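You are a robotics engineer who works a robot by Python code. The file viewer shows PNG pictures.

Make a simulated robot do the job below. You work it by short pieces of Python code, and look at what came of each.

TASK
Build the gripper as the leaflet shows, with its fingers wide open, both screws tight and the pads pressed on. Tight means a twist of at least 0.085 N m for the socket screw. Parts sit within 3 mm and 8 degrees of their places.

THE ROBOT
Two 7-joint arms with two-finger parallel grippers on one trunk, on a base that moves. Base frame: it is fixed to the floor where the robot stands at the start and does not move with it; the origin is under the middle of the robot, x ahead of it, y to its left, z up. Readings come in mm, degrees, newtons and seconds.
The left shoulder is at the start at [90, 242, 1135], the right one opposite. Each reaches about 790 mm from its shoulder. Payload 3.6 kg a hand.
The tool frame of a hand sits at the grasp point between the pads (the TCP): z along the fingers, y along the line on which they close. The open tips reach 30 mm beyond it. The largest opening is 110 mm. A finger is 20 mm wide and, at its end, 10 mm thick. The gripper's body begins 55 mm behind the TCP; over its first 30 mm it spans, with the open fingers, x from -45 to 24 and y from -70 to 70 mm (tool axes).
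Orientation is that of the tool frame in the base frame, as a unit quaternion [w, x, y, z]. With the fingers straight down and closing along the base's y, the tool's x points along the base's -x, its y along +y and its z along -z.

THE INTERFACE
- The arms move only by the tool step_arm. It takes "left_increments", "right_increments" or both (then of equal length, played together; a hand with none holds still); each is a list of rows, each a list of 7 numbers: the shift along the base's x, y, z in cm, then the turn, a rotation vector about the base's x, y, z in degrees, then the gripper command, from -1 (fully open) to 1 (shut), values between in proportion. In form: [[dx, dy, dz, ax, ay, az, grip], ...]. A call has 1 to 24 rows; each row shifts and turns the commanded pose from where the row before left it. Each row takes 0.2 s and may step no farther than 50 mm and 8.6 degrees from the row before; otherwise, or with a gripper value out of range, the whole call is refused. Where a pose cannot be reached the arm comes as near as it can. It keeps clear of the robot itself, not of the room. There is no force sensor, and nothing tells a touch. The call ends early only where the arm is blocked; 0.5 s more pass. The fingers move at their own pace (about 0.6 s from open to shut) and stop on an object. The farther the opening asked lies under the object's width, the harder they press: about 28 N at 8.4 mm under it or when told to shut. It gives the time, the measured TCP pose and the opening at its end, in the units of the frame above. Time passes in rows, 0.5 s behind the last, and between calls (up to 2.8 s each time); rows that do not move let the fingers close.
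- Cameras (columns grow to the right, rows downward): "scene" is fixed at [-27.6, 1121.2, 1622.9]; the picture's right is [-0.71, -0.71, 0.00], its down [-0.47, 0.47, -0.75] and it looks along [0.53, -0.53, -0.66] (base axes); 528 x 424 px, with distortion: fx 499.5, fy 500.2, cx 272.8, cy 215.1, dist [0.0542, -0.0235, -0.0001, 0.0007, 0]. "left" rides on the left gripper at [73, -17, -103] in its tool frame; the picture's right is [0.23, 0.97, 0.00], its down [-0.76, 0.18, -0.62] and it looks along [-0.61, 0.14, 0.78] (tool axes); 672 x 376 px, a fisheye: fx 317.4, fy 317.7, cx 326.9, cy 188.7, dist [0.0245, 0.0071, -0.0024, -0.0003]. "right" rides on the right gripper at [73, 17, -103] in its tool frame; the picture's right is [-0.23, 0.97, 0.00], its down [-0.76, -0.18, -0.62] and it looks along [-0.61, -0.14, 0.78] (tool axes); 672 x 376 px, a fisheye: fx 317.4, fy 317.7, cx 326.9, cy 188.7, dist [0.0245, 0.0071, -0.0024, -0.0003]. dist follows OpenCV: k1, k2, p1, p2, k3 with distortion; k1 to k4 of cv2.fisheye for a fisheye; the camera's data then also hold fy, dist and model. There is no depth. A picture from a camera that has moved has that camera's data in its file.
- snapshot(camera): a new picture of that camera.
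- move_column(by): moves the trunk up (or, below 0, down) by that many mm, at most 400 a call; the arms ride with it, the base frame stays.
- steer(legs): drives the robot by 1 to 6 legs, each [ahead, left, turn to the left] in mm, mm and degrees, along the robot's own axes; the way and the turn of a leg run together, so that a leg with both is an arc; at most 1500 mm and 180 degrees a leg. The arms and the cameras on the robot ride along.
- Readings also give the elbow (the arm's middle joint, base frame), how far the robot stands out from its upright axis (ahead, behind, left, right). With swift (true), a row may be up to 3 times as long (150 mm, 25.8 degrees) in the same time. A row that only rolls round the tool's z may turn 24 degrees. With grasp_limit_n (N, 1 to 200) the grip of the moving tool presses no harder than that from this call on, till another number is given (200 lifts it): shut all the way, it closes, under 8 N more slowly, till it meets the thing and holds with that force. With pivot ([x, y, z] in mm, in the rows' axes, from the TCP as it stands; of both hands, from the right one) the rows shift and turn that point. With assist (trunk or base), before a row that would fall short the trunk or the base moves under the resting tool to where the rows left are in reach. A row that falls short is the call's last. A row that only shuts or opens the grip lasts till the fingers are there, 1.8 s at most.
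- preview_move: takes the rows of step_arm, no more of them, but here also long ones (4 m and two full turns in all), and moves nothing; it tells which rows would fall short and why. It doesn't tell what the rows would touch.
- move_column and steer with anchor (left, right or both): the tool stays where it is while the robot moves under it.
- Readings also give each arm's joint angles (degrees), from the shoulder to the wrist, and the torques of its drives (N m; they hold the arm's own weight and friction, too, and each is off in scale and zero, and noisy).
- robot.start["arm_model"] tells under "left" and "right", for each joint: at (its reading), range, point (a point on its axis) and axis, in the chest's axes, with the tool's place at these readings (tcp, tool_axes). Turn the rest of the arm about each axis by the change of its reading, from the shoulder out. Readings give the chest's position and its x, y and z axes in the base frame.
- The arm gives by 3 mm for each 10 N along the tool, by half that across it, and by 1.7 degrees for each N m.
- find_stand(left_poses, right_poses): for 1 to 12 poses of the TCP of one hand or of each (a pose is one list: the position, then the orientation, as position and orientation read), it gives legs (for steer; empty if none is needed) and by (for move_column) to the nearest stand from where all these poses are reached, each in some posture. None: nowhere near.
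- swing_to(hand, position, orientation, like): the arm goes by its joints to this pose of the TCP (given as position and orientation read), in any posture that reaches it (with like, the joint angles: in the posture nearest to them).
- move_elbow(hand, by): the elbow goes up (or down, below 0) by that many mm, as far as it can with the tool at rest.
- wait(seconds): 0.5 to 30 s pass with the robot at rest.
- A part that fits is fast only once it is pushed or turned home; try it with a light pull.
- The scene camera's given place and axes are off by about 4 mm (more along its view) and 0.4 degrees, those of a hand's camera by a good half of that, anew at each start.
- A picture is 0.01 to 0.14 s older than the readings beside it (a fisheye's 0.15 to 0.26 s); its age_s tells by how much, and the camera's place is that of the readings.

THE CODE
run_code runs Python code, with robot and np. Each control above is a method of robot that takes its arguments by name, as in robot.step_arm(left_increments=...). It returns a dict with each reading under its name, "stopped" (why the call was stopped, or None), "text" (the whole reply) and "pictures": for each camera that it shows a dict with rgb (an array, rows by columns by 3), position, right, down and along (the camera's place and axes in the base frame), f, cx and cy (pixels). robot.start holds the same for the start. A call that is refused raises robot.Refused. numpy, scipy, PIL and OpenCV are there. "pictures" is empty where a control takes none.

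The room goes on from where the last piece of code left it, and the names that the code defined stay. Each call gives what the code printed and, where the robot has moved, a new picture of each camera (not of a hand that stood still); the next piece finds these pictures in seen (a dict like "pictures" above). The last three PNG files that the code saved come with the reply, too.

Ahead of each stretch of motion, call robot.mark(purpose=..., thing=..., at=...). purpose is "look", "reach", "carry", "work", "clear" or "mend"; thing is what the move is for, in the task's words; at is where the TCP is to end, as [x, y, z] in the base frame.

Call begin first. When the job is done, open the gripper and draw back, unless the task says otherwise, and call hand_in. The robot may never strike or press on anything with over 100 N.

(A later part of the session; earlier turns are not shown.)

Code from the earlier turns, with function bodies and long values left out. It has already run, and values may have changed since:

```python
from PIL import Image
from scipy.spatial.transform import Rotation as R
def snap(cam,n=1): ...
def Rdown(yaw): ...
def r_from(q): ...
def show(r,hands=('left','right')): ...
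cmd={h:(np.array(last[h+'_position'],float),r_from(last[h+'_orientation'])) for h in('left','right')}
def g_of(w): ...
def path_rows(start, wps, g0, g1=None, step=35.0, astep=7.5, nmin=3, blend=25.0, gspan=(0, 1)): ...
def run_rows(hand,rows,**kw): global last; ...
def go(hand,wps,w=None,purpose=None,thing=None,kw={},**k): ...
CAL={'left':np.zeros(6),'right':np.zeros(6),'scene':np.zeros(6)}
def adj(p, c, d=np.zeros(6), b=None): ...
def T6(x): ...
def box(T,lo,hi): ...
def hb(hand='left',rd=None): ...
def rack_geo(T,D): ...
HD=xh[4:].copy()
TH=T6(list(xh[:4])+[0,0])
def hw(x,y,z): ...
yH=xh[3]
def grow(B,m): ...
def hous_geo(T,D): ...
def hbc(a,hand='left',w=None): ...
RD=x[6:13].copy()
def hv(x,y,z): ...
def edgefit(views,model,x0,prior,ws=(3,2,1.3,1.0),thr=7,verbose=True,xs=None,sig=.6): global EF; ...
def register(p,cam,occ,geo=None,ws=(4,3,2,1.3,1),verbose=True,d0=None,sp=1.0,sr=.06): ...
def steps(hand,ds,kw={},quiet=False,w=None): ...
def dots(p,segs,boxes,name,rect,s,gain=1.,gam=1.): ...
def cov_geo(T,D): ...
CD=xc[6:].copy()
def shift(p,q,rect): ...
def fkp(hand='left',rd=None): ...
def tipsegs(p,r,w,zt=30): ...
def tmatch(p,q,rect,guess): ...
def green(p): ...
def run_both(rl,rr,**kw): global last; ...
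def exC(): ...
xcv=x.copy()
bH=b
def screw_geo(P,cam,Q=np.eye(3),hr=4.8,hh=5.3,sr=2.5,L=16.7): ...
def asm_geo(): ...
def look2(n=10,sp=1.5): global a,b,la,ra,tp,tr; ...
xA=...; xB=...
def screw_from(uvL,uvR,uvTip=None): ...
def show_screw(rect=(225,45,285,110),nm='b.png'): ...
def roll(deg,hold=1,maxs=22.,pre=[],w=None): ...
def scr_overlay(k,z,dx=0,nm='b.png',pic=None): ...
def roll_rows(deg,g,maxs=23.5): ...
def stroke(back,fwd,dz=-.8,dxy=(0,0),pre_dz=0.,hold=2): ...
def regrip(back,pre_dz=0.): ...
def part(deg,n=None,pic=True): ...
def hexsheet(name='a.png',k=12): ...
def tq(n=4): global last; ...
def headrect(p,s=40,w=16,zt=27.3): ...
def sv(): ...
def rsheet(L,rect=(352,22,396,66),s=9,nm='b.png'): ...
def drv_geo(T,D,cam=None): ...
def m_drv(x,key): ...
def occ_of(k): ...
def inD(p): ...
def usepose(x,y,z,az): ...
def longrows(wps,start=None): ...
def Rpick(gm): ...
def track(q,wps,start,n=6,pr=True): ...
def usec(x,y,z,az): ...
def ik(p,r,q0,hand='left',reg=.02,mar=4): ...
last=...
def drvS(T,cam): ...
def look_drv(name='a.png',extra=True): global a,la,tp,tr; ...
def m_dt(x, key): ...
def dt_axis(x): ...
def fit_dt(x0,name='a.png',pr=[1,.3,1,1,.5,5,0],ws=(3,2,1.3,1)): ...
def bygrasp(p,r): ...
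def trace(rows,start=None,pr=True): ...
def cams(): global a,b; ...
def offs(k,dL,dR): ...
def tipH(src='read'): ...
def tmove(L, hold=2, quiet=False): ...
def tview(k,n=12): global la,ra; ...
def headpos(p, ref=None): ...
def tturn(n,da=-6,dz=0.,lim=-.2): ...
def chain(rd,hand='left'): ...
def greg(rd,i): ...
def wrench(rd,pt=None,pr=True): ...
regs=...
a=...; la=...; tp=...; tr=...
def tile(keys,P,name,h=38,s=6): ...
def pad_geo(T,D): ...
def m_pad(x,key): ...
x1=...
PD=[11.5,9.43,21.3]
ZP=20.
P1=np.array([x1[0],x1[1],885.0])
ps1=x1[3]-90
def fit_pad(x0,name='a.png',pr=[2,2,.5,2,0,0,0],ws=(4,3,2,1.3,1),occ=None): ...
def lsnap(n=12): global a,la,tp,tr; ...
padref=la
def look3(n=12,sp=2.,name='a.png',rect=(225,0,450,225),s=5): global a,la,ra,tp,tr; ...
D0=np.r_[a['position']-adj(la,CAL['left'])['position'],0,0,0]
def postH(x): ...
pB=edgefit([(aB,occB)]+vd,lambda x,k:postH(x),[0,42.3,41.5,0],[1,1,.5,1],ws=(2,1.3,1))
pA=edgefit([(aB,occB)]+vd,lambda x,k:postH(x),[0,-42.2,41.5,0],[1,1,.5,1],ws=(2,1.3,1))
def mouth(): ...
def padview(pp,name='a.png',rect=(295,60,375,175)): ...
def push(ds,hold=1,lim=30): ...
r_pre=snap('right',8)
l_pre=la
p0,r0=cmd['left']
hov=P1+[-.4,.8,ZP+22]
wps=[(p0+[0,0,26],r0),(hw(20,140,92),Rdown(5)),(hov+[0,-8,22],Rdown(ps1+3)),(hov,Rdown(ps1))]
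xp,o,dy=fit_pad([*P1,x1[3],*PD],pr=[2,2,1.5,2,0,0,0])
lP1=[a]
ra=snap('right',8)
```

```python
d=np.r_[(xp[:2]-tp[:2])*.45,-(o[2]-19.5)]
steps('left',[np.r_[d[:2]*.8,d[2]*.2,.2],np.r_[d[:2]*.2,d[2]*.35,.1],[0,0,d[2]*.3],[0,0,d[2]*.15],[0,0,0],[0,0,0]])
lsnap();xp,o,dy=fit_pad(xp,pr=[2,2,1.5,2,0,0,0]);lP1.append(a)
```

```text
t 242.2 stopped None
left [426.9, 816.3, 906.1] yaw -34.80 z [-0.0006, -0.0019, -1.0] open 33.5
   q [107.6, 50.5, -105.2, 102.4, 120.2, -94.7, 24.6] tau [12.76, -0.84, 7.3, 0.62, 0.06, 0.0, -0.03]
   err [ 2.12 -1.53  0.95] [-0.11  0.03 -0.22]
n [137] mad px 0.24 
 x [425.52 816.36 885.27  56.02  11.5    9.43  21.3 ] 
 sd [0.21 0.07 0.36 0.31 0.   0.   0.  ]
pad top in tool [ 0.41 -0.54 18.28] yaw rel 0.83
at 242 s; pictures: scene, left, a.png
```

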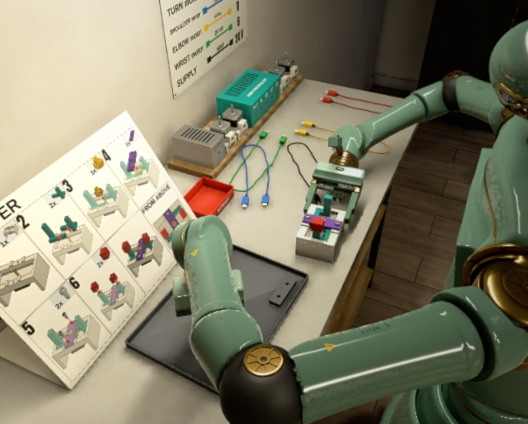

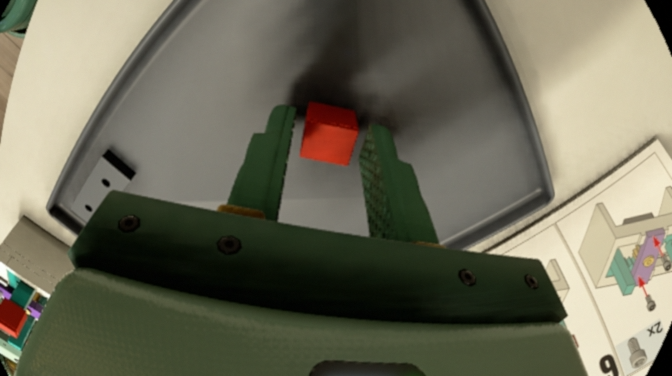

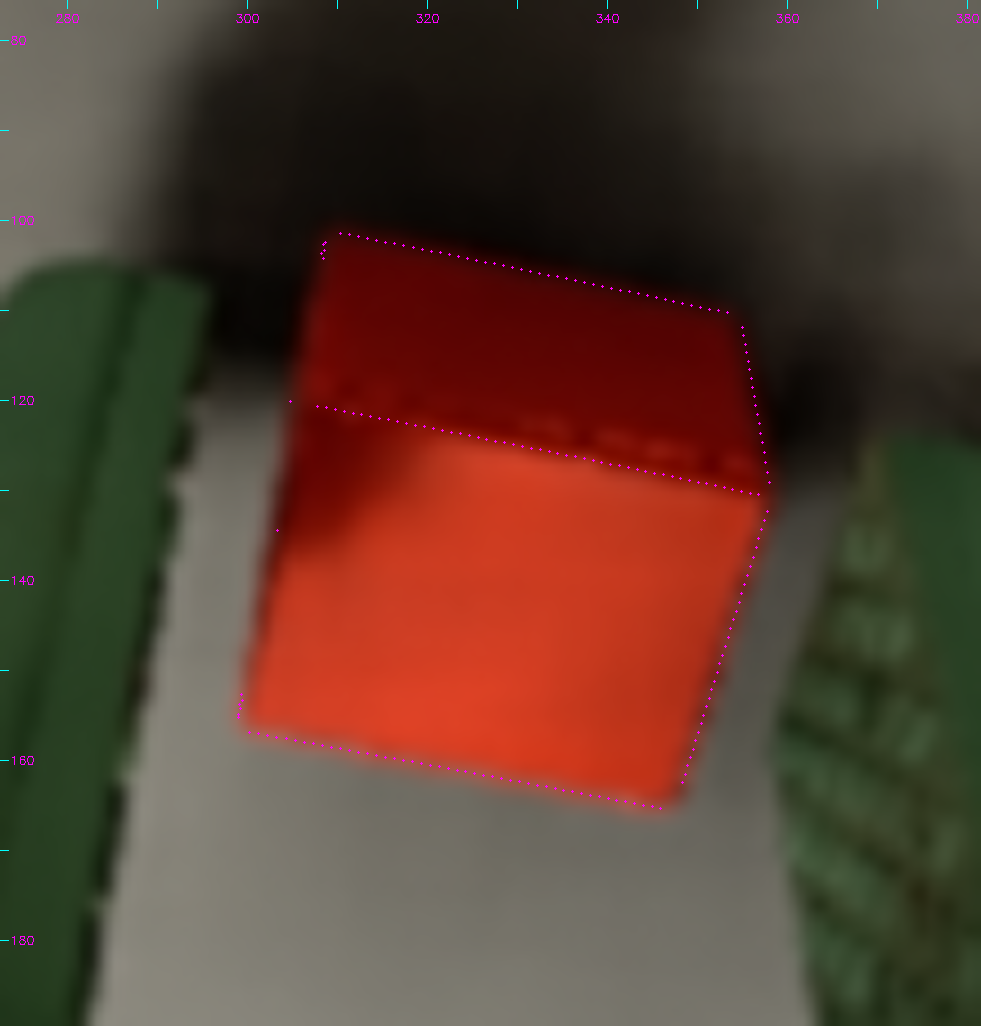

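```python
steps('left',[],w=0) if False else run_rows('left',[[0,0,0,0,0,0,1.]])
print('open',last['left_opening'])
if 21<last['left_opening']<24:
    p0,r0=cmd['left'];psA=yH-90-.3
    wps=[(p0+[0,0,42],r0),(hw(30,170,108),Rdown(-52)),(hw(0,-20,110),Rdown(psA)),(hw(-2,-42,95.5),Rdown(psA))]
    go('left',wps,purpose='carry',thing='pad',step=36,blend=18)
    steps('left',[[0,0,0]]*2,quiet=True)
    lsnap();xp,o,dy=fit_pad([*(tp+tr.apply([.4,-.1,18.3])),psA+90,*PD],pr=[1,.5,.5,1,0,0,0],occ=grow(hbc(a),.3),name='b.png');padref=la
    POFF=o.copy();PDH=[9.43,11.5,21.3]
    EXTRA=[box(TH,(-13,31,21),(13,53.5,45.5))]
    G,pb=look3()
    s1,b1=postH(pA)
    dots(a,np.r_[G[0],s1],hbc(a)+[pb]+EXTRA+b1,'a.png',(220,0,440,200),6,gam=.9)
```

```text
open 22.6
t 246.1 stopped None
left [471.7, 458.4, 1006.4] yaw -64.58 z [0.0, 0.0, -1.0] open 22.6
   q [118.1, -3.3, -97.4, 86.2, 138.3, -99.9, 33.2] tau [12.3, 2.4, 7.12, -1.36, -0.02, 0.1, -0.08]
   err [ 0.26  1.87 -0.83] [0.   0.   0.24]
n [127] mad px 0.24 
 x [471.08 458.09 987.59  25.03  11.5    9.43  21.3 ] 
 sd [0.14 0.12 0.31 0.32 0.   0.   0.  ]
pad top in tool [ 0.23 -0.2  18.61] yaw rel -0.23
reg left [ 3.19 -0.48  0.14  0.13 -0.17 -0.34] [233] 0.26
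tcp H [  1.2  -42.53  94.63] fk [ -1.4  -41.55  95.12] cmd [ -2.  -42.   95.5] sd [0.64 0.56 0.26 0.16 0.18 0.08]
pad mouth H [  1.11 -42.22  54.71] tool axes in H [0.14 0.1 ] yaw -90.55579097772193
at 247 s; pictures: scene, left, b.png, a.png
```

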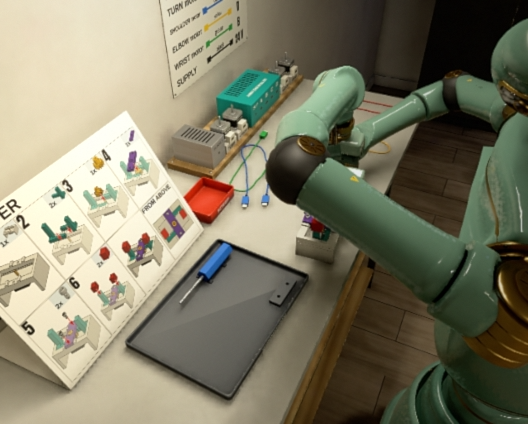

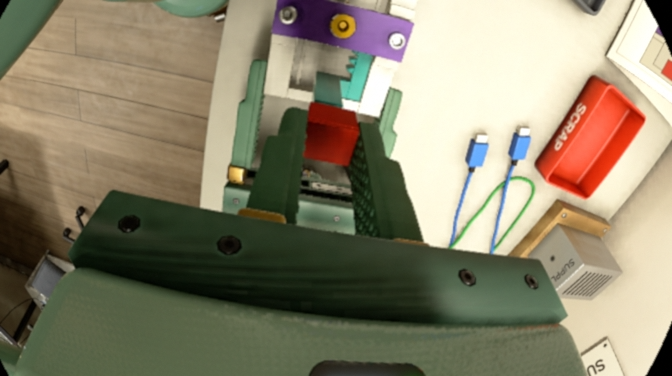

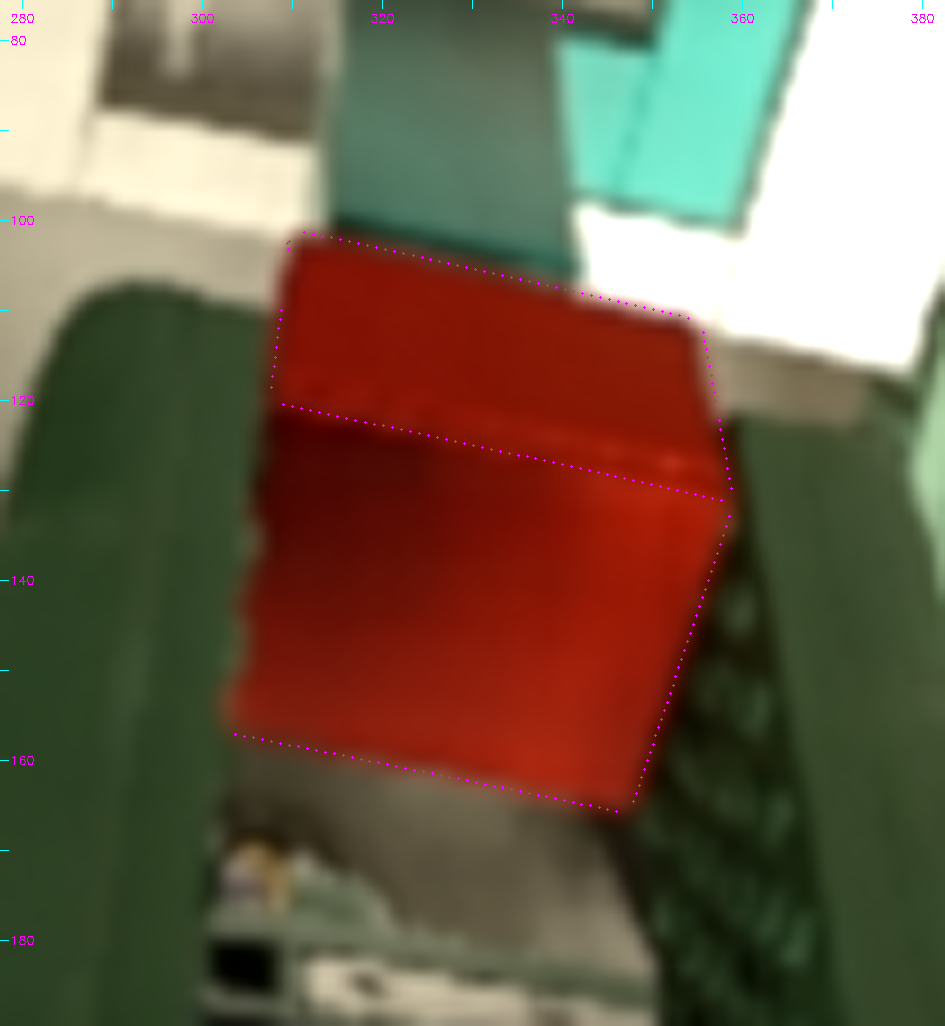

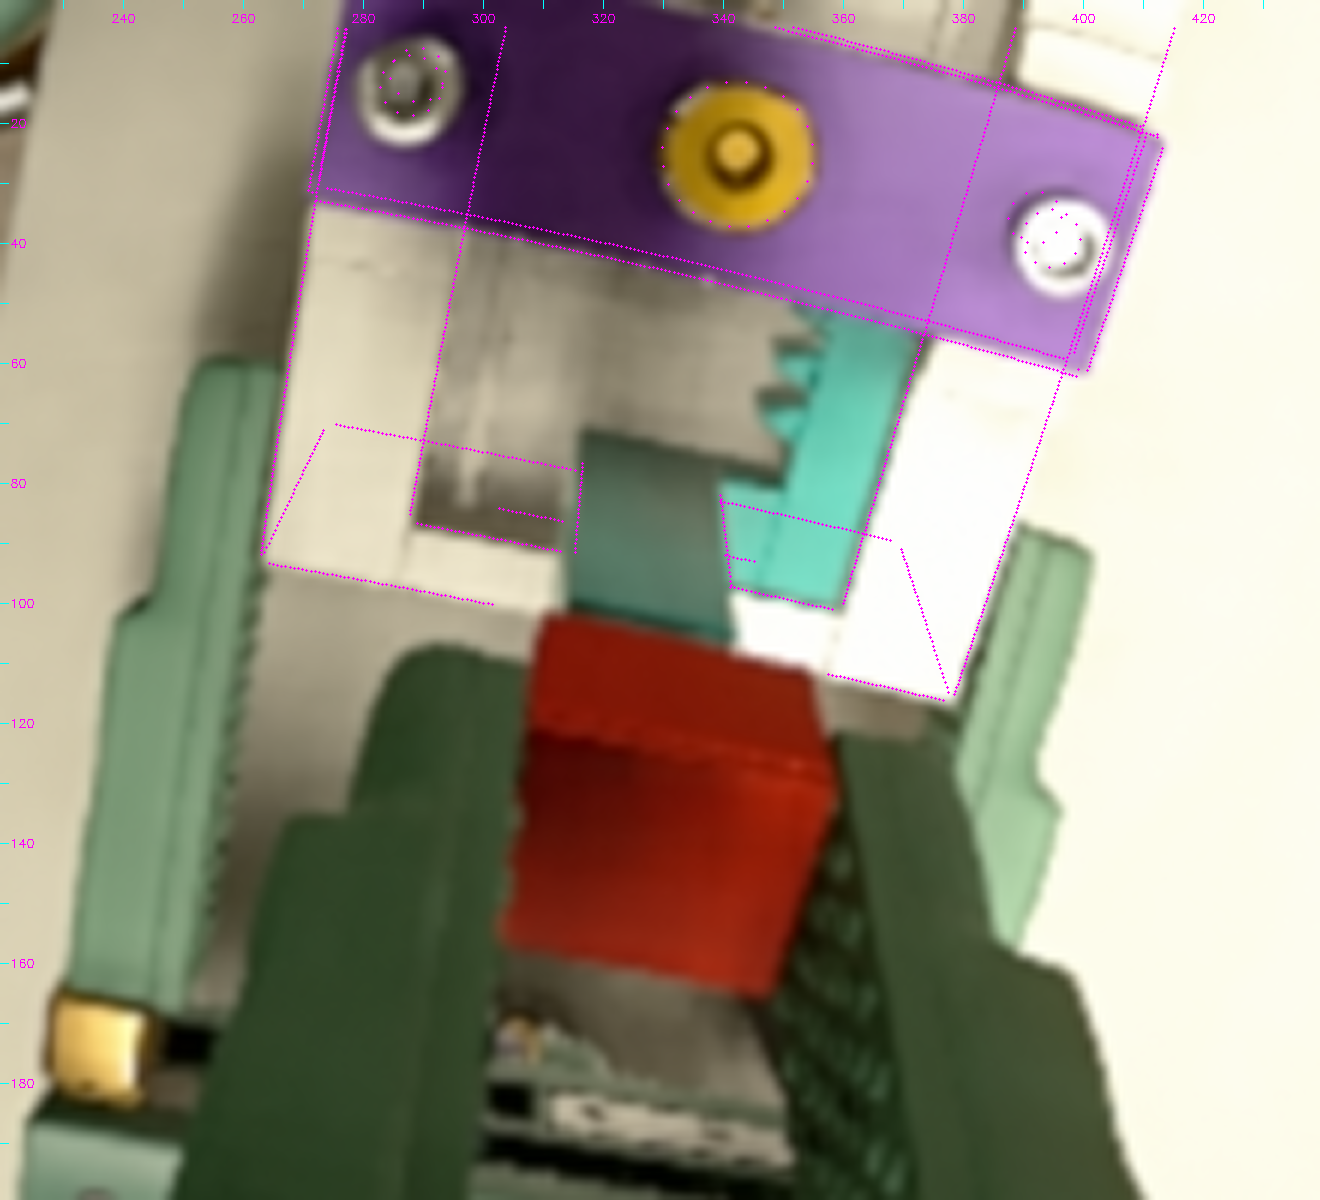

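```python
robot.mark(purpose='carry',thing='pad',at=[float(v) for v in cmd['left'][0]+hv(-.8,.2,-32)])
steps('left',[hv(-.5,.2,-3),hv(-.3,0,-4),hv(0,0,-2.8),hv(0,0,-1.2),[0,0,0],[0,0,0]],quiet=True)
G,pb=look3();padview(pA)
def rview(name='b.png'):
    b=dict(ra);b.update({k:bH[k] for k in('position','right','down','along')})
    T=(tp+tr.apply(POFF),tr.as_matrix()@np.diag([-1,1,-1.]));S,B=pad_geo(T,PDH);s_,b_=postH(pA)
    dots(b,np.r_[S,s_],hbc(a)+B+b_,name,(240,0,350,110),9,gam=.8)
rview()
```

```text
reg left [ 1.66  0.66  0.37  0.25 -0.14 -0.43] [242] 0.26
tcp H [ -0.6  -42.07  83.34] fk [ -2.28 -41.57  84.44] cmd [ -2.8 -41.8  84.5] sd [0.6  0.51 0.25 0.15 0.18 0.08]
pad mouth H [ -0.58 -41.73  43.43] tool axes in H [0.31 0.16] yaw -90.4753879186716
at 248 s; pictures: scene, left, a.png, b.png
```

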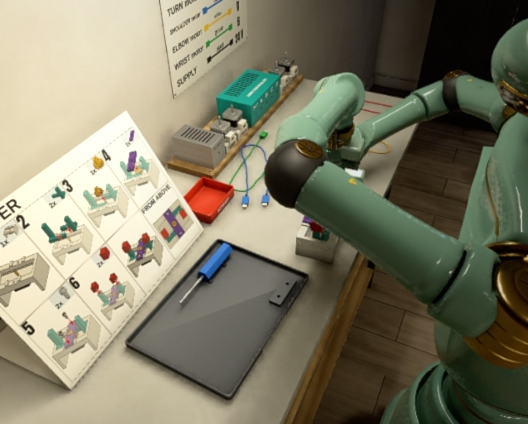

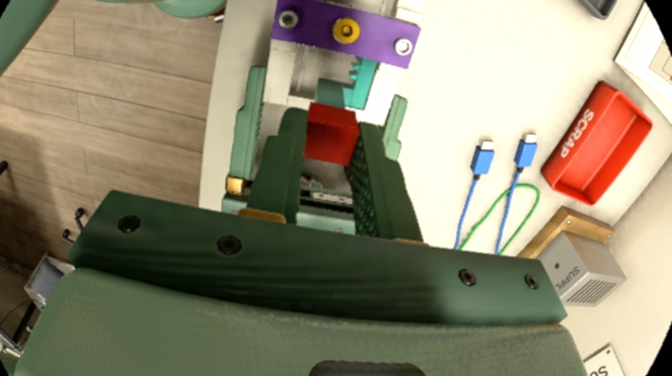

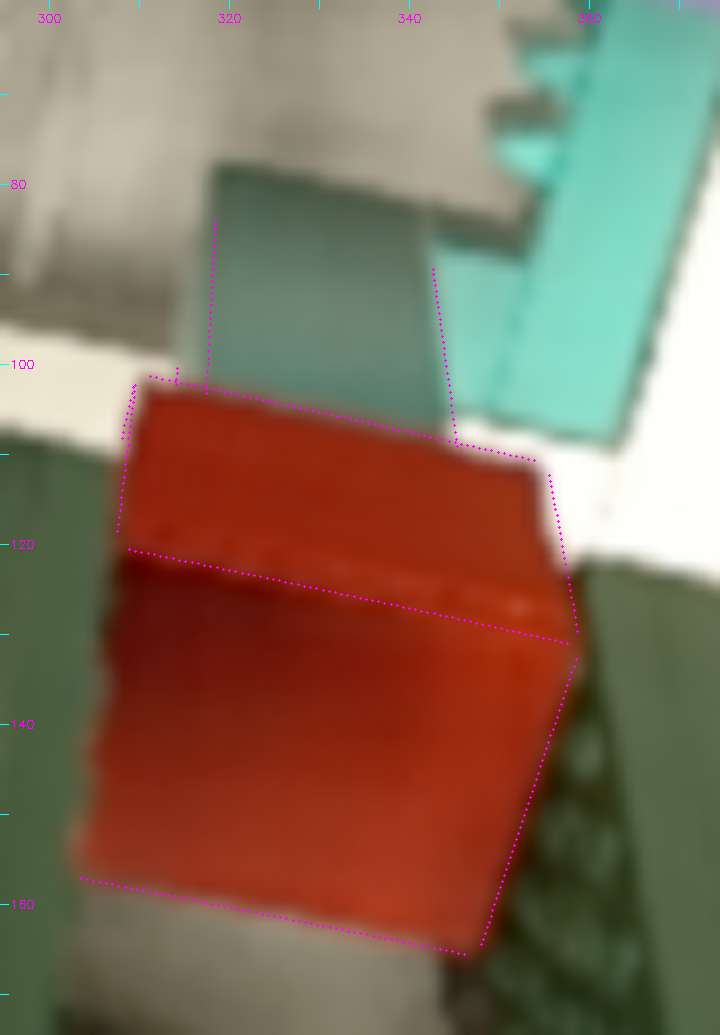

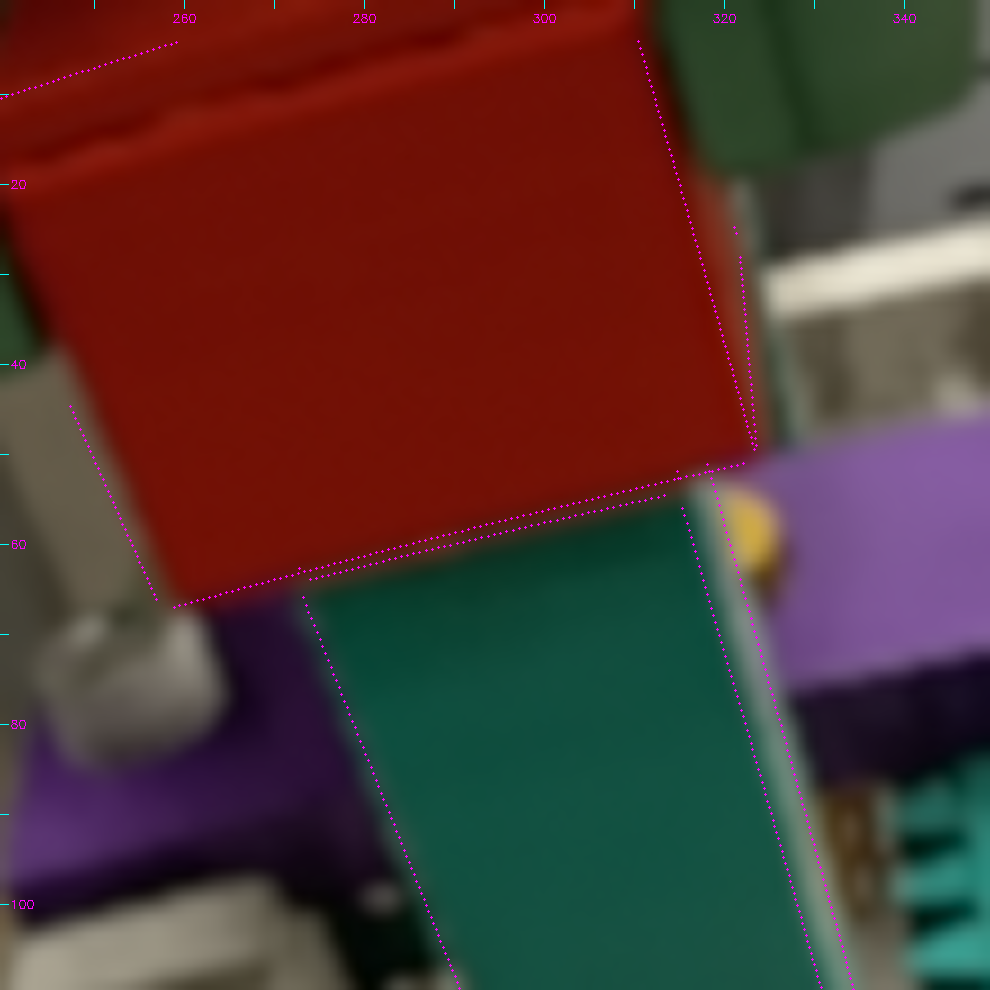

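```python
robot.mark(purpose='work',thing='pad',at=[float(v) for v in cmd['left'][0]+[0,0,-21]])
steps('left',[hv(.1,-.4,-1.3),hv(0,0,-1.8),hv(0,0,-1.9),[0,0,0],[0,0,0]],quiet=True);s=wrench(last,POFF)
if s[2]>-2.5: push([(0,0,-8),(0,0,-6)],lim=3)
G,pb=look3();padview(pA);rview()
```

```text
t 249.0 F,T applied [-0.539, -0.328, -0.651, 0.016] sd [0.393, 0.673, 0.829, 0.045] j7 coef 1.00 res [-0.09 -0.59 -0.11  0.2   0.11  0.11  0.02]
t 250.3 cmd [ -2.7 -42.2  71.5] fk [ -2.2  -42.62  71.49] F [-0.04  0.27 -0.42  0.06] open 22.6 tauR [12.6, 3.02, 7.09] None
t 251.3 cmd [ -2.7 -42.2  65.5] fk [ -1.79 -42.63  65.65] F [-0.13  0.26 -0.17 -0.02] open 22.6 tauR [11.97, 3.67, 7.39] None
reg left [ 1.73  0.09  1.84  0.14 -0.22 -0.38] [238] 0.25
tcp H [ -0.29 -43.08  65.69] fk [ -1.79 -42.63  65.65] cmd [ -2.7 -42.2  65.5] sd [0.54 0.5  0.21 0.17 0.18 0.08]
pad mouth H [ -0.32 -42.79  25.77] tool axes in H [0.25 0.08] yaw -90.50256795459993
at 251 s; pictures: scene, left, a.png, b.png
```

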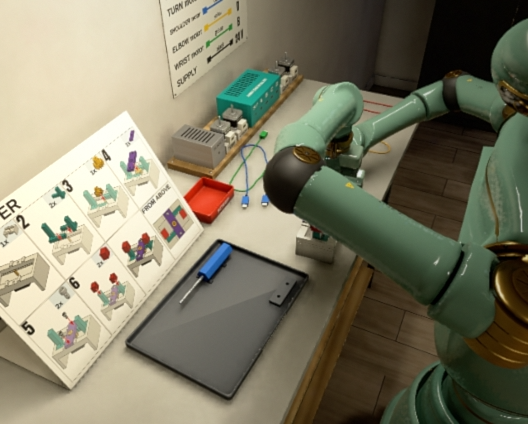

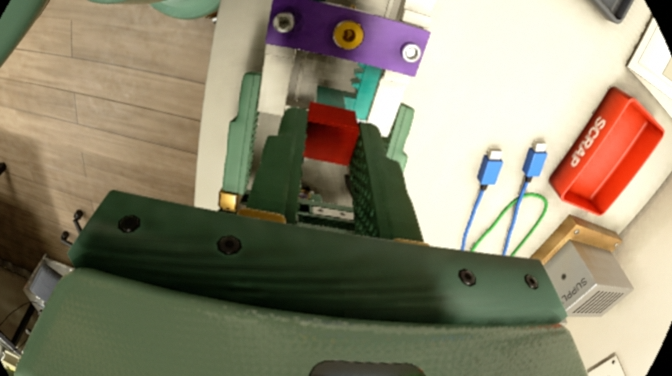

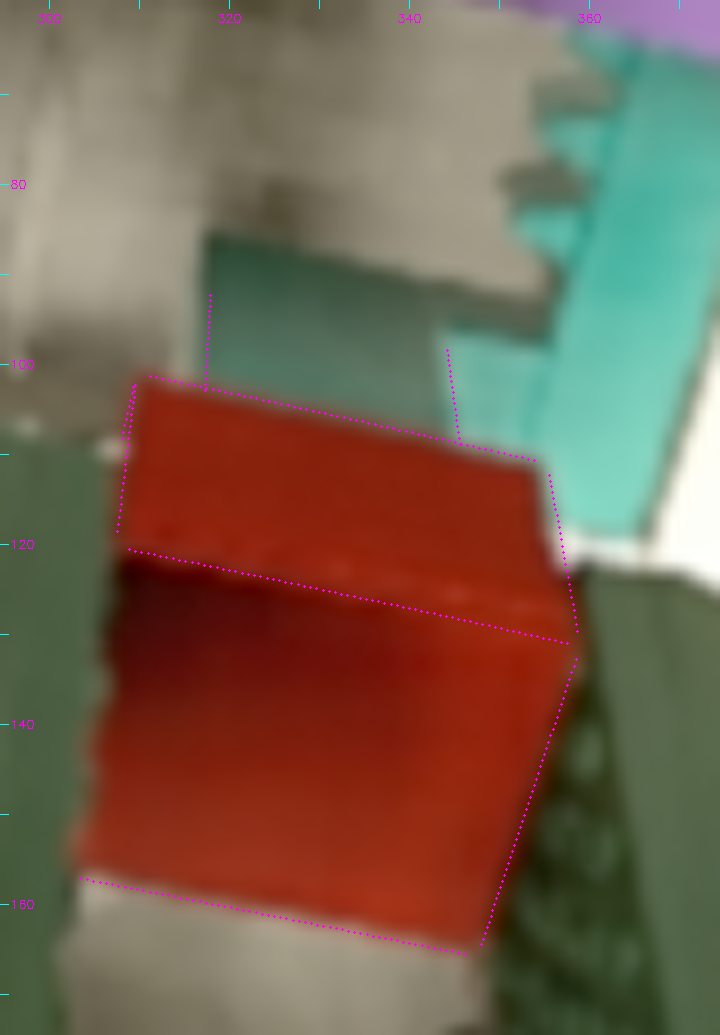

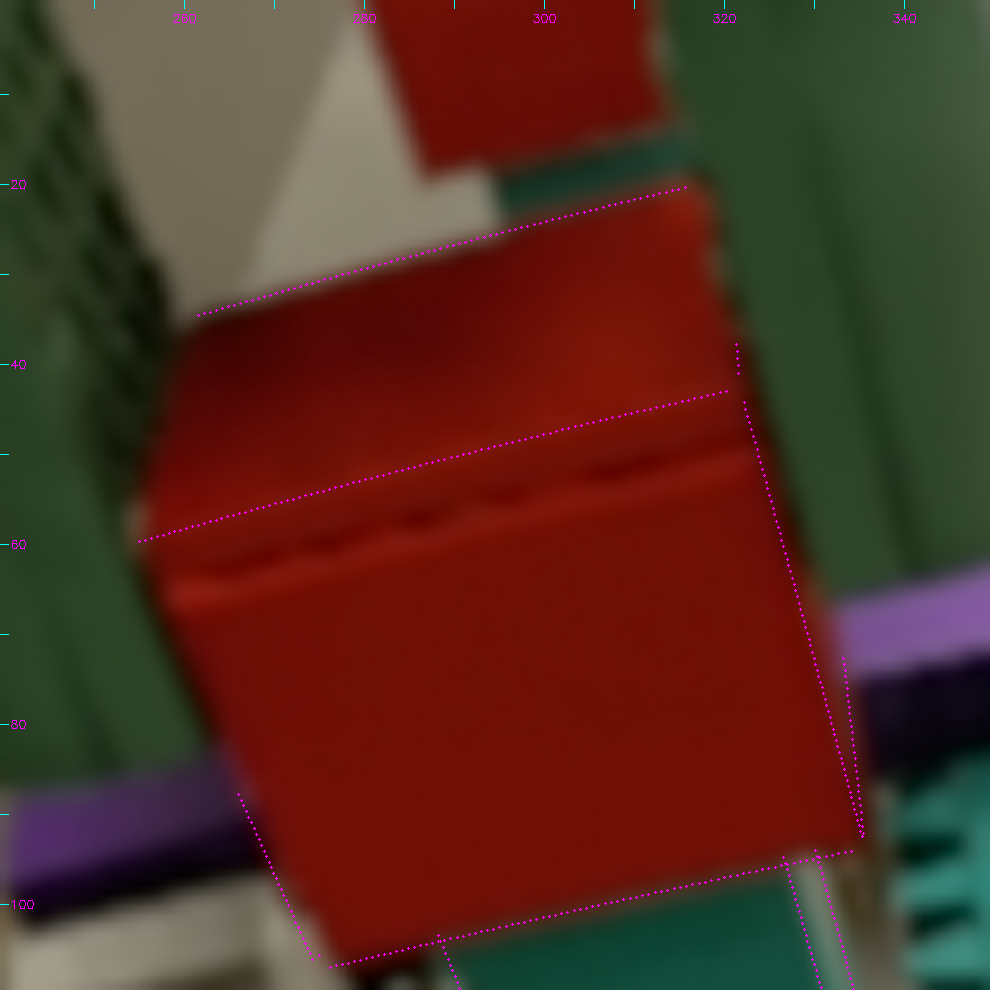

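```python
push([(0,0,-6.5),(0,0,-6)],hold=2,lim=20)
G,pb=look3(n=8);padview(pA);rview();l_pre=la;r_pre=ra
```

```text
t 252.3 cmd [ -2.7 -42.2  59. ] fk [ -1.36 -42.7   65.81] F [ -0.18  -2.89 -13.89   0.  ] open 22.6 tauR [12.41, 3.06, 6.79] None
t 253.4 cmd [ -2.7 -42.2  53. ] fk [ -1.92 -42.86  65.81] F [ -1.14  -1.71 -25.77  -0.  ] open 22.6 tauR [12.47, 2.88, 6.72] None
reg left [ 2.42  0.19  0.54  0.1  -0.24 -0.34] [242] 0.25
tcp H [ -0.11 -43.01  63.61] fk [ -1.92 -42.86  65.81] cmd [ -2.7 -42.2  53. ] sd [0.53 0.49 0.21 0.17 0.18 0.07]
pad mouth H [  0.18 -42.83  23.69] tool axes in H [ 0.69 -0.07] yaw -90.48358250518291
at 253 s; pictures: scene, a.png, b.png
```

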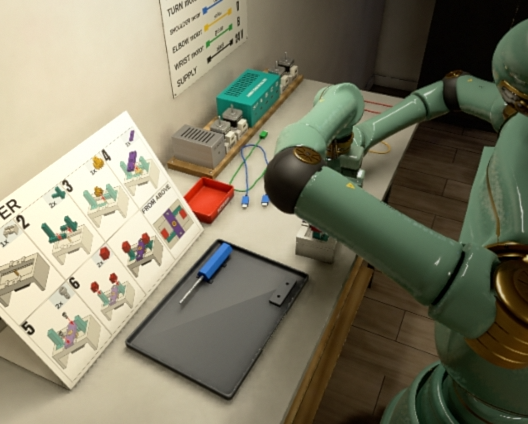

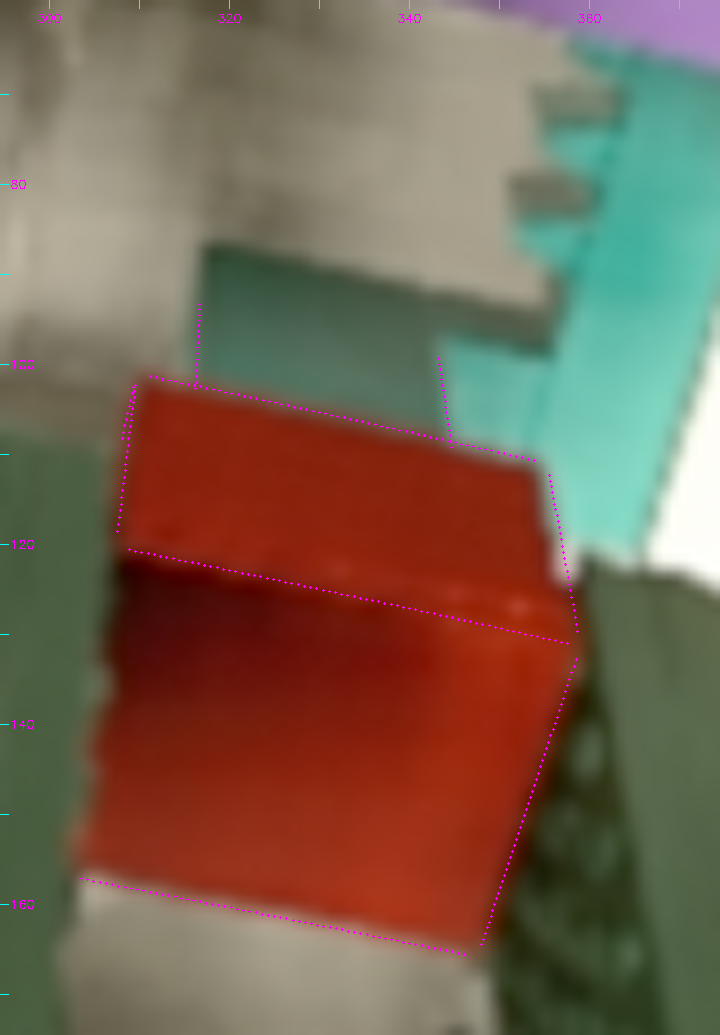

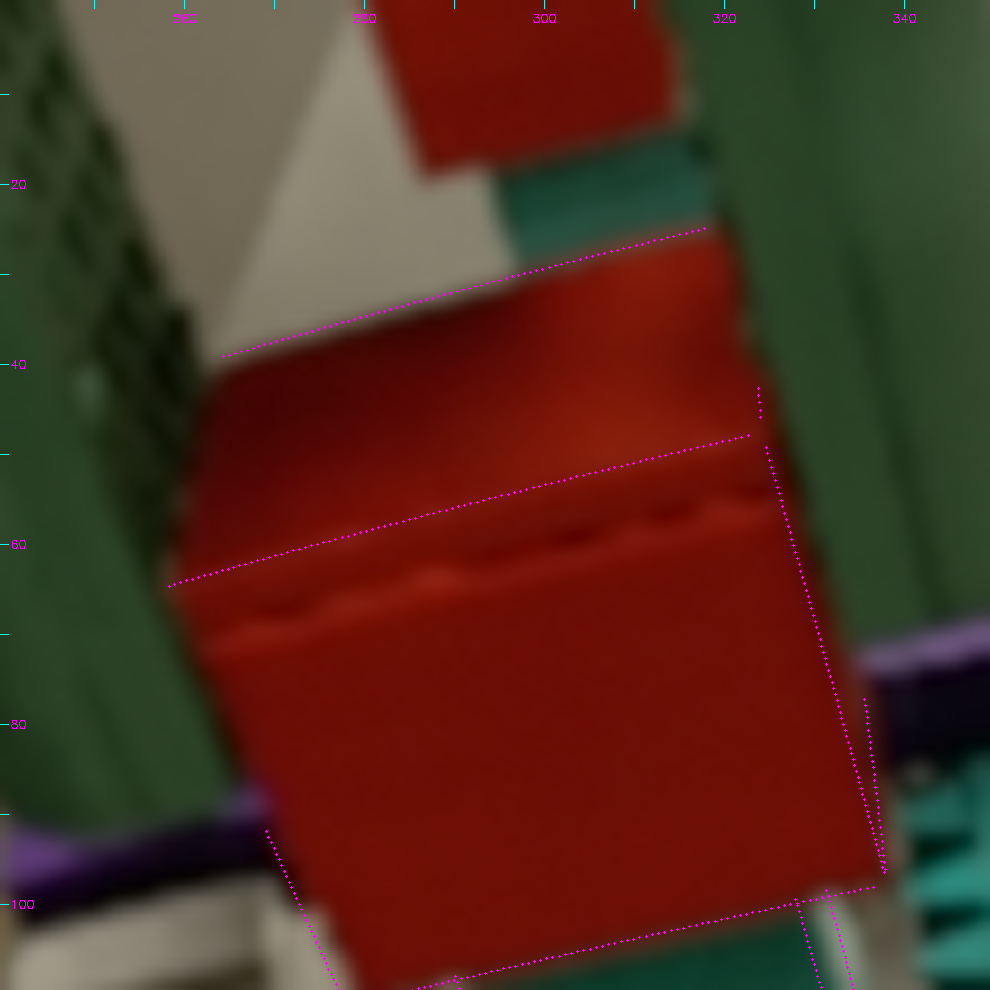

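```python
push([(0,0,15)],hold=2)
s=wrench(last,POFF,pr=False)
if s[2]<3: push([(0,0,1.5)],hold=2)
G,pb=look3(n=8);print('rack vs pad',shift(l_pre,la,(310,72,375,102)))
print('pad in right cam',shift(r_pre,ra,(275,20,320,45)),'housing',shift(r_pre,ra,regs['cover far']))
padview(pA);rview()
```

```text
t 255.1 cmd [ -2.7 -42.2  68. ] fk [ -1.95 -42.92  67.03] F [-0.15 -1.43  4.48 -0.01] open 22.6 tauR [10.68, 3.92, 5.9] None
reg left [ 1.51 -0.47 -2.49  0.04 -0.19 -0.23] [243] 0.26
tcp H [  0.57 -42.71  64.47] fk [ -1.95 -42.92  67.03] cmd [ -2.7 -42.2  68. ] sd [0.54 0.49 0.21 0.16 0.18 0.08]
pad mouth H [  0.45 -42.51  24.55] tool axes in H [ 0.12 -0.04] yaw -90.436290676069
rack vs pad [0.25 0.09 0.96]
pad in right cam [-1.14 -2.17  0.98] housing [0.17 0.05 0.98]
at 255 s; pictures: scene, a.png, b.png
```

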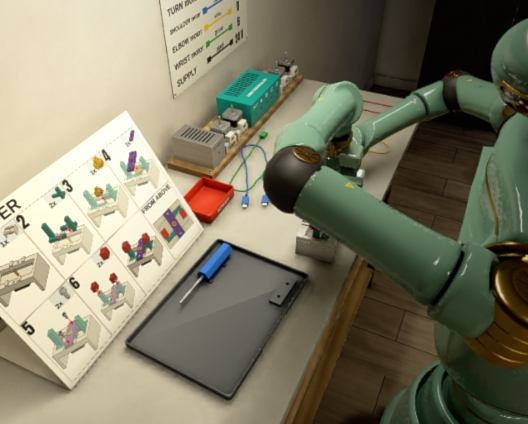

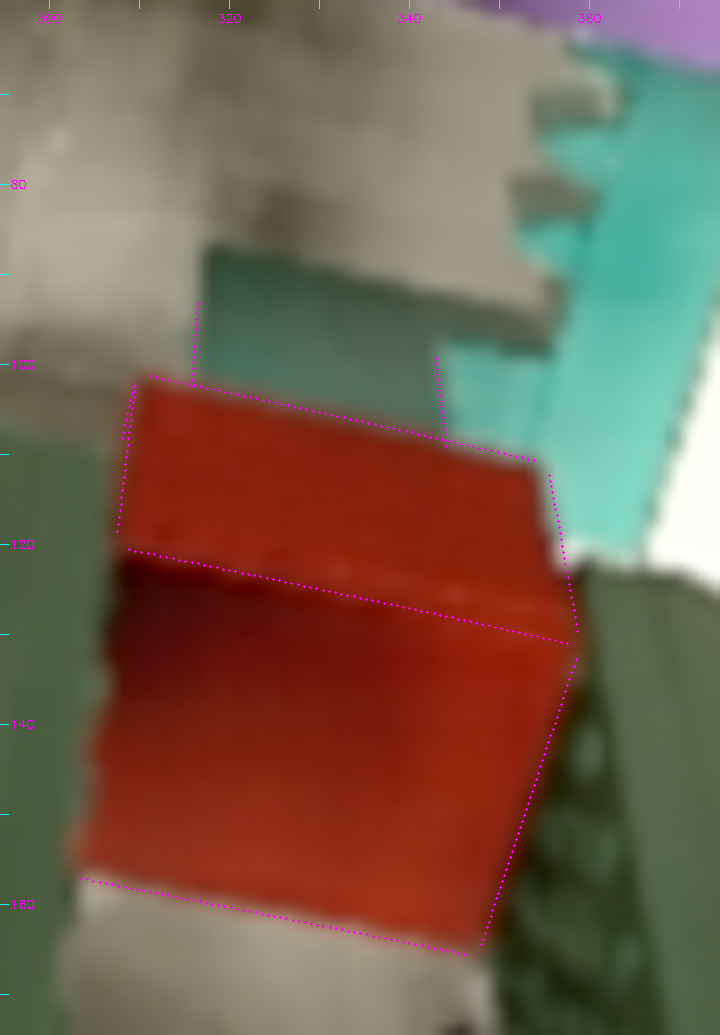

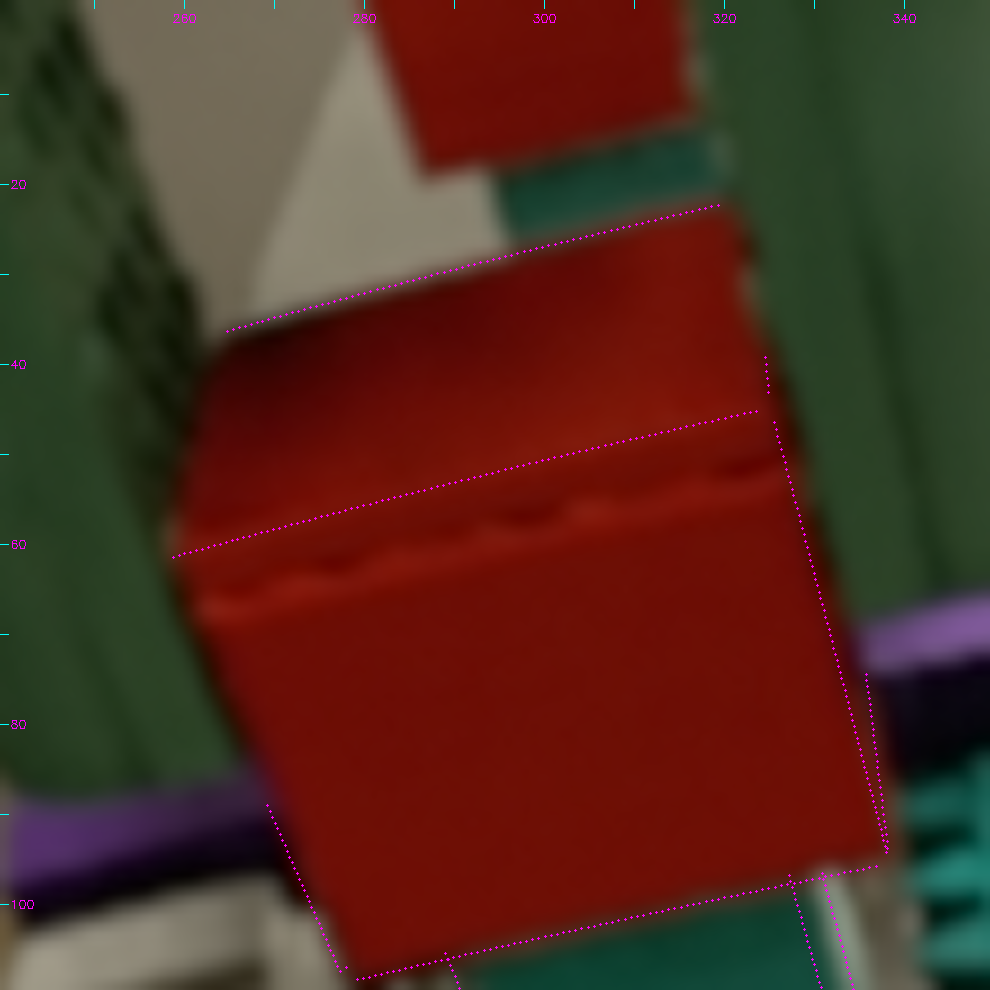

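```python
steps('left',[hv(0,-.2,-3),hv(0,0,-2.5),[0,0,0]],quiet=True)
pL=hw(-5,45,175)
robot.mark(purpose='clear',thing='pad',at=[float(v) for v in pL])
run_rows('left',[[0,0,0,0,0,0,g_of(42)]])
p0,r0=cmd['left']
rowsL=path_rows(cmd['left'],[(p0+[0,0,45],r0),(pL,r0)],g_of(42),-1.,step=30,blend=20,gspan=(.15,.9))
run_rows('left',rowsL+[[0,0,0,0,0,0,-1.]]*2);show(last)
pr,rr=np.array(last['right_position'],float),r_from(last['right_orientation']);cmd['right']=(pr,rr)
pR=pr+hv(0,-120,75)
rowsR=[[0,0,0,0,0,0,g_of(104)]]+path_rows(cmd['right'],[(pr+hv(0,-42,16),rr),(pR,rr)],g_of(104),-1.,step=26,blend=18)
print(robot.preview_move(right_increments=rowsR)['text'])
rF0=snap('right',10);lF0=snap('left',10)
Image.fromarray(rF0['rgb']).resize((1344,752),Image.BICUBIC).save('a.png')
Image.fromarray(lF0['rgb']).resize((1344,752),Image.BICUBIC).save('b.png')
```

```text
t 258.3 stopped None
left [433.2, 534.4, 1085.0] yaw -64.68 z [0.0011, 0.0017, -1.0] open 109.9
   q [128.1, 12.1, -94.4, 98.9, 149.9, -106.3, 33.9] tau [12.21, 1.54, 6.44, -2.1, 0.17, -0.06, 0.01]
right [482.3, 435.8, 908.8] yaw -64.28 z [-0.4168, 0.8706, -0.2614] open 79.9
   q [71.2, 58.7, -85.4, 107.3, -40.6, 50.0, -109.4] tau [12.03, 3.28, 7.13, 1.09, 0.94, 0.23, -0.09]
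every row is in reach
at 258 s; pictures: scene, left, a.png, b.png
```

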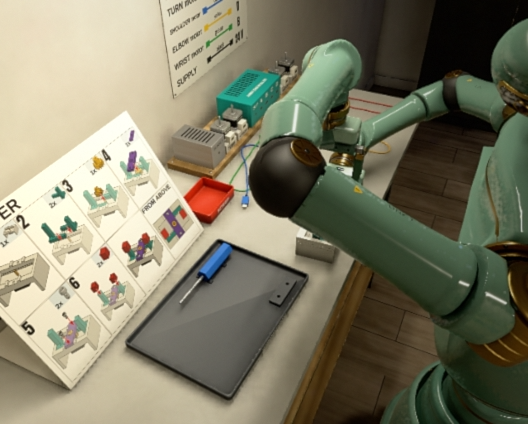

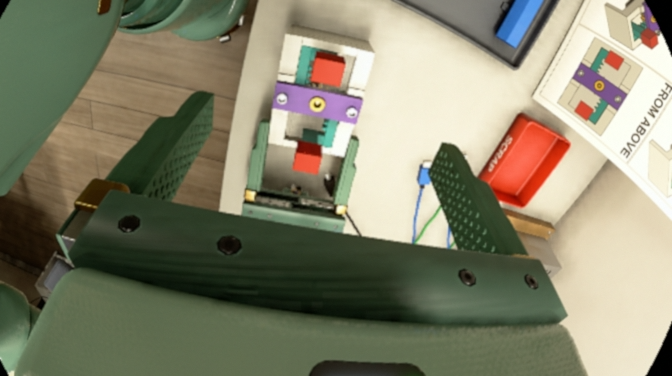

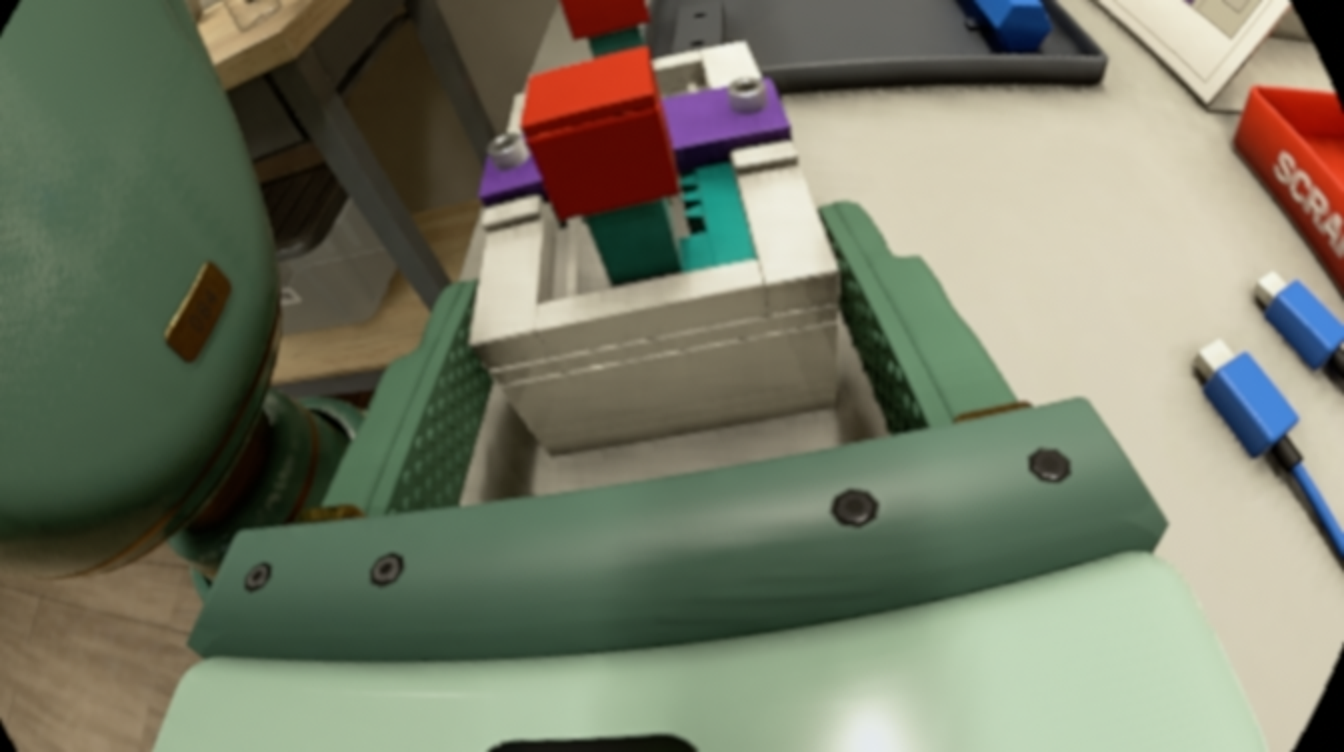

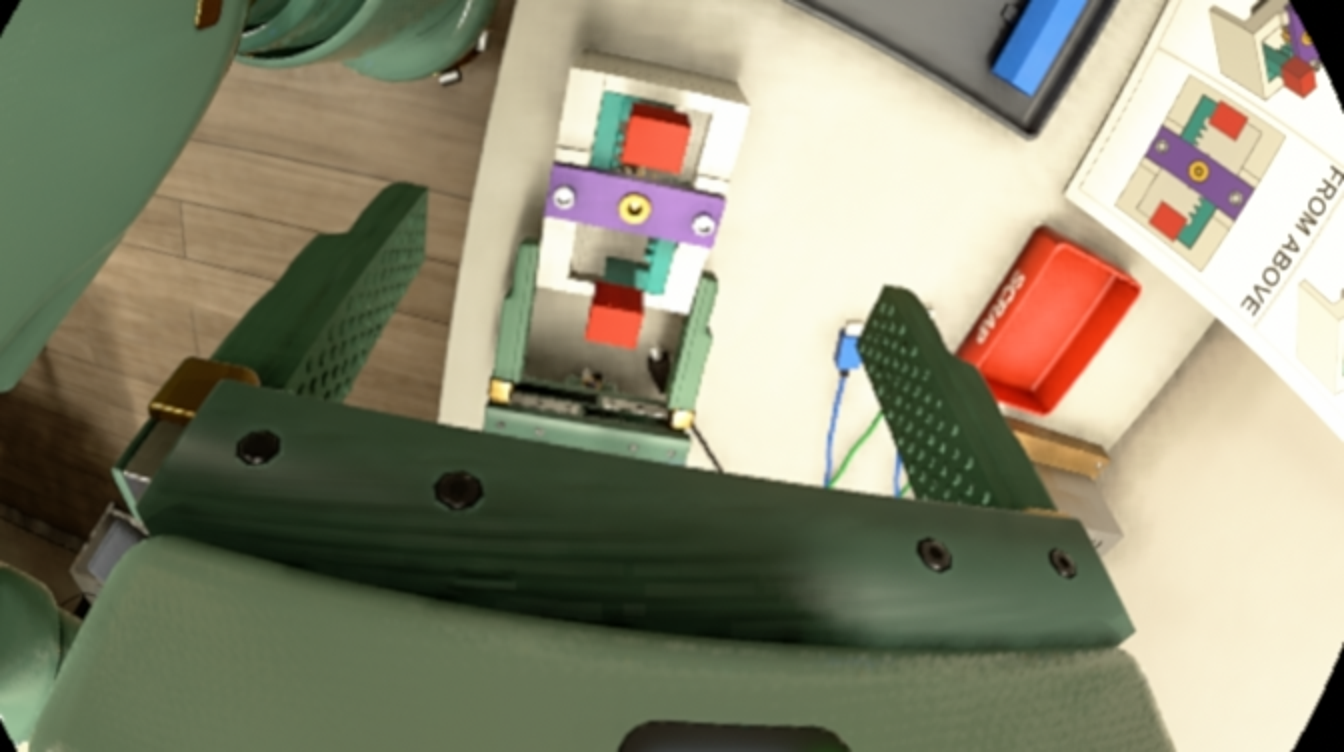

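```python
def final_check(p,d0=np.zeros(6),hr=True):
    a0=adj(p,CAL['left'])
    S,B=hous_geo(TH,HD);s_,b_=cov_geo(T6(xcv),CD)
    pads=[box(TH,(-13,y-11,21),(13,y+11,46)) for y in(-42.5,42.3)]
    oc=grow(hbc(a0),2.5)+(grow(hb('right'),2) if hr else [])
    G=(np.r_[S,s_],B+b_+[box(TH,(-8,-8,7),(8,8,11))]+[box(TH,(x-5.5,-5.5,7),(x+5.5,5.5,13.5)) for x in(-32,32)]+grow(sum([rack_geo(T6(xx),RD)[1] for xx in(xA,xB)],[]),.8)+pads)
    a=register(p,'left',oc,geo=G,ws=(6,4,3,2,1.3,1),sp=2.5,sr=.25,d0=d0)
    mp=lambda x,k:pad_geo((hw(*x[:3]),TH[1]@R.from_euler('z',x[3],degrees=True).as_matrix()),PD)
    X=[edgefit([(a,oc)],mp,[0,y,44.4,0],[2,2,.4,3],ws=(3,2,1.3,1)) for y in(-42.5,42.3)]
    dots(a,np.r_[s_,mp(X[0],0)[0],mp(X[1],0)[0]],oc+mp(X[0],0)[1]+mp(X[1],0)[1]+b_,'a.png',(245,15,395,190),6)
    return X
X=final_check(lF0,D0)
if all(abs(abs(x[1])-42.4)<1.6 for x in X):
    robot.mark(purpose='clear',thing='housing',at=[float(v) for v in pR])
    run_rows('right',rowsR+[[0,0,0,0,0,0,-1.]]*3);show(last)
```

```text
reg left [ 2.97  0.61  0.46 -0.17 -0.3  -0.25] [373] 0.13
n [77] mad px 0.14 
 x [  0.4  -42.84  44.42   0.01] 
 sd [0.12 0.27 0.38 0.67]
n [80] mad px 0.19 
 x [ 0.09 42.3  44.37  0.11] 
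 sd [0.11 0.13 0.38 0.56]
t 261.3 stopped None
left [433.3, 534.2, 1084.7] yaw -64.68 z [-0.0034, 0.0021, -1.0] open 109.9
   q [128.0, 12.0, -94.4, 98.8, 149.9, -106.3, 33.9] tau [12.14, 1.71, 6.64, -1.81, 0.08, 0.02, -0.01]
right [535.0, 327.9, 987.0] yaw -64.76 z [-0.4154, 0.8714, -0.2611] open 109.5
   q [76.7, 73.2, -78.8, 102.6, -42.7, 75.5, -115.4] tau [11.34, 4.03, 7.41, -0.04, 1.0, 0.23, 0.05]
at 261 s; pictures: scene, right, a.png
```

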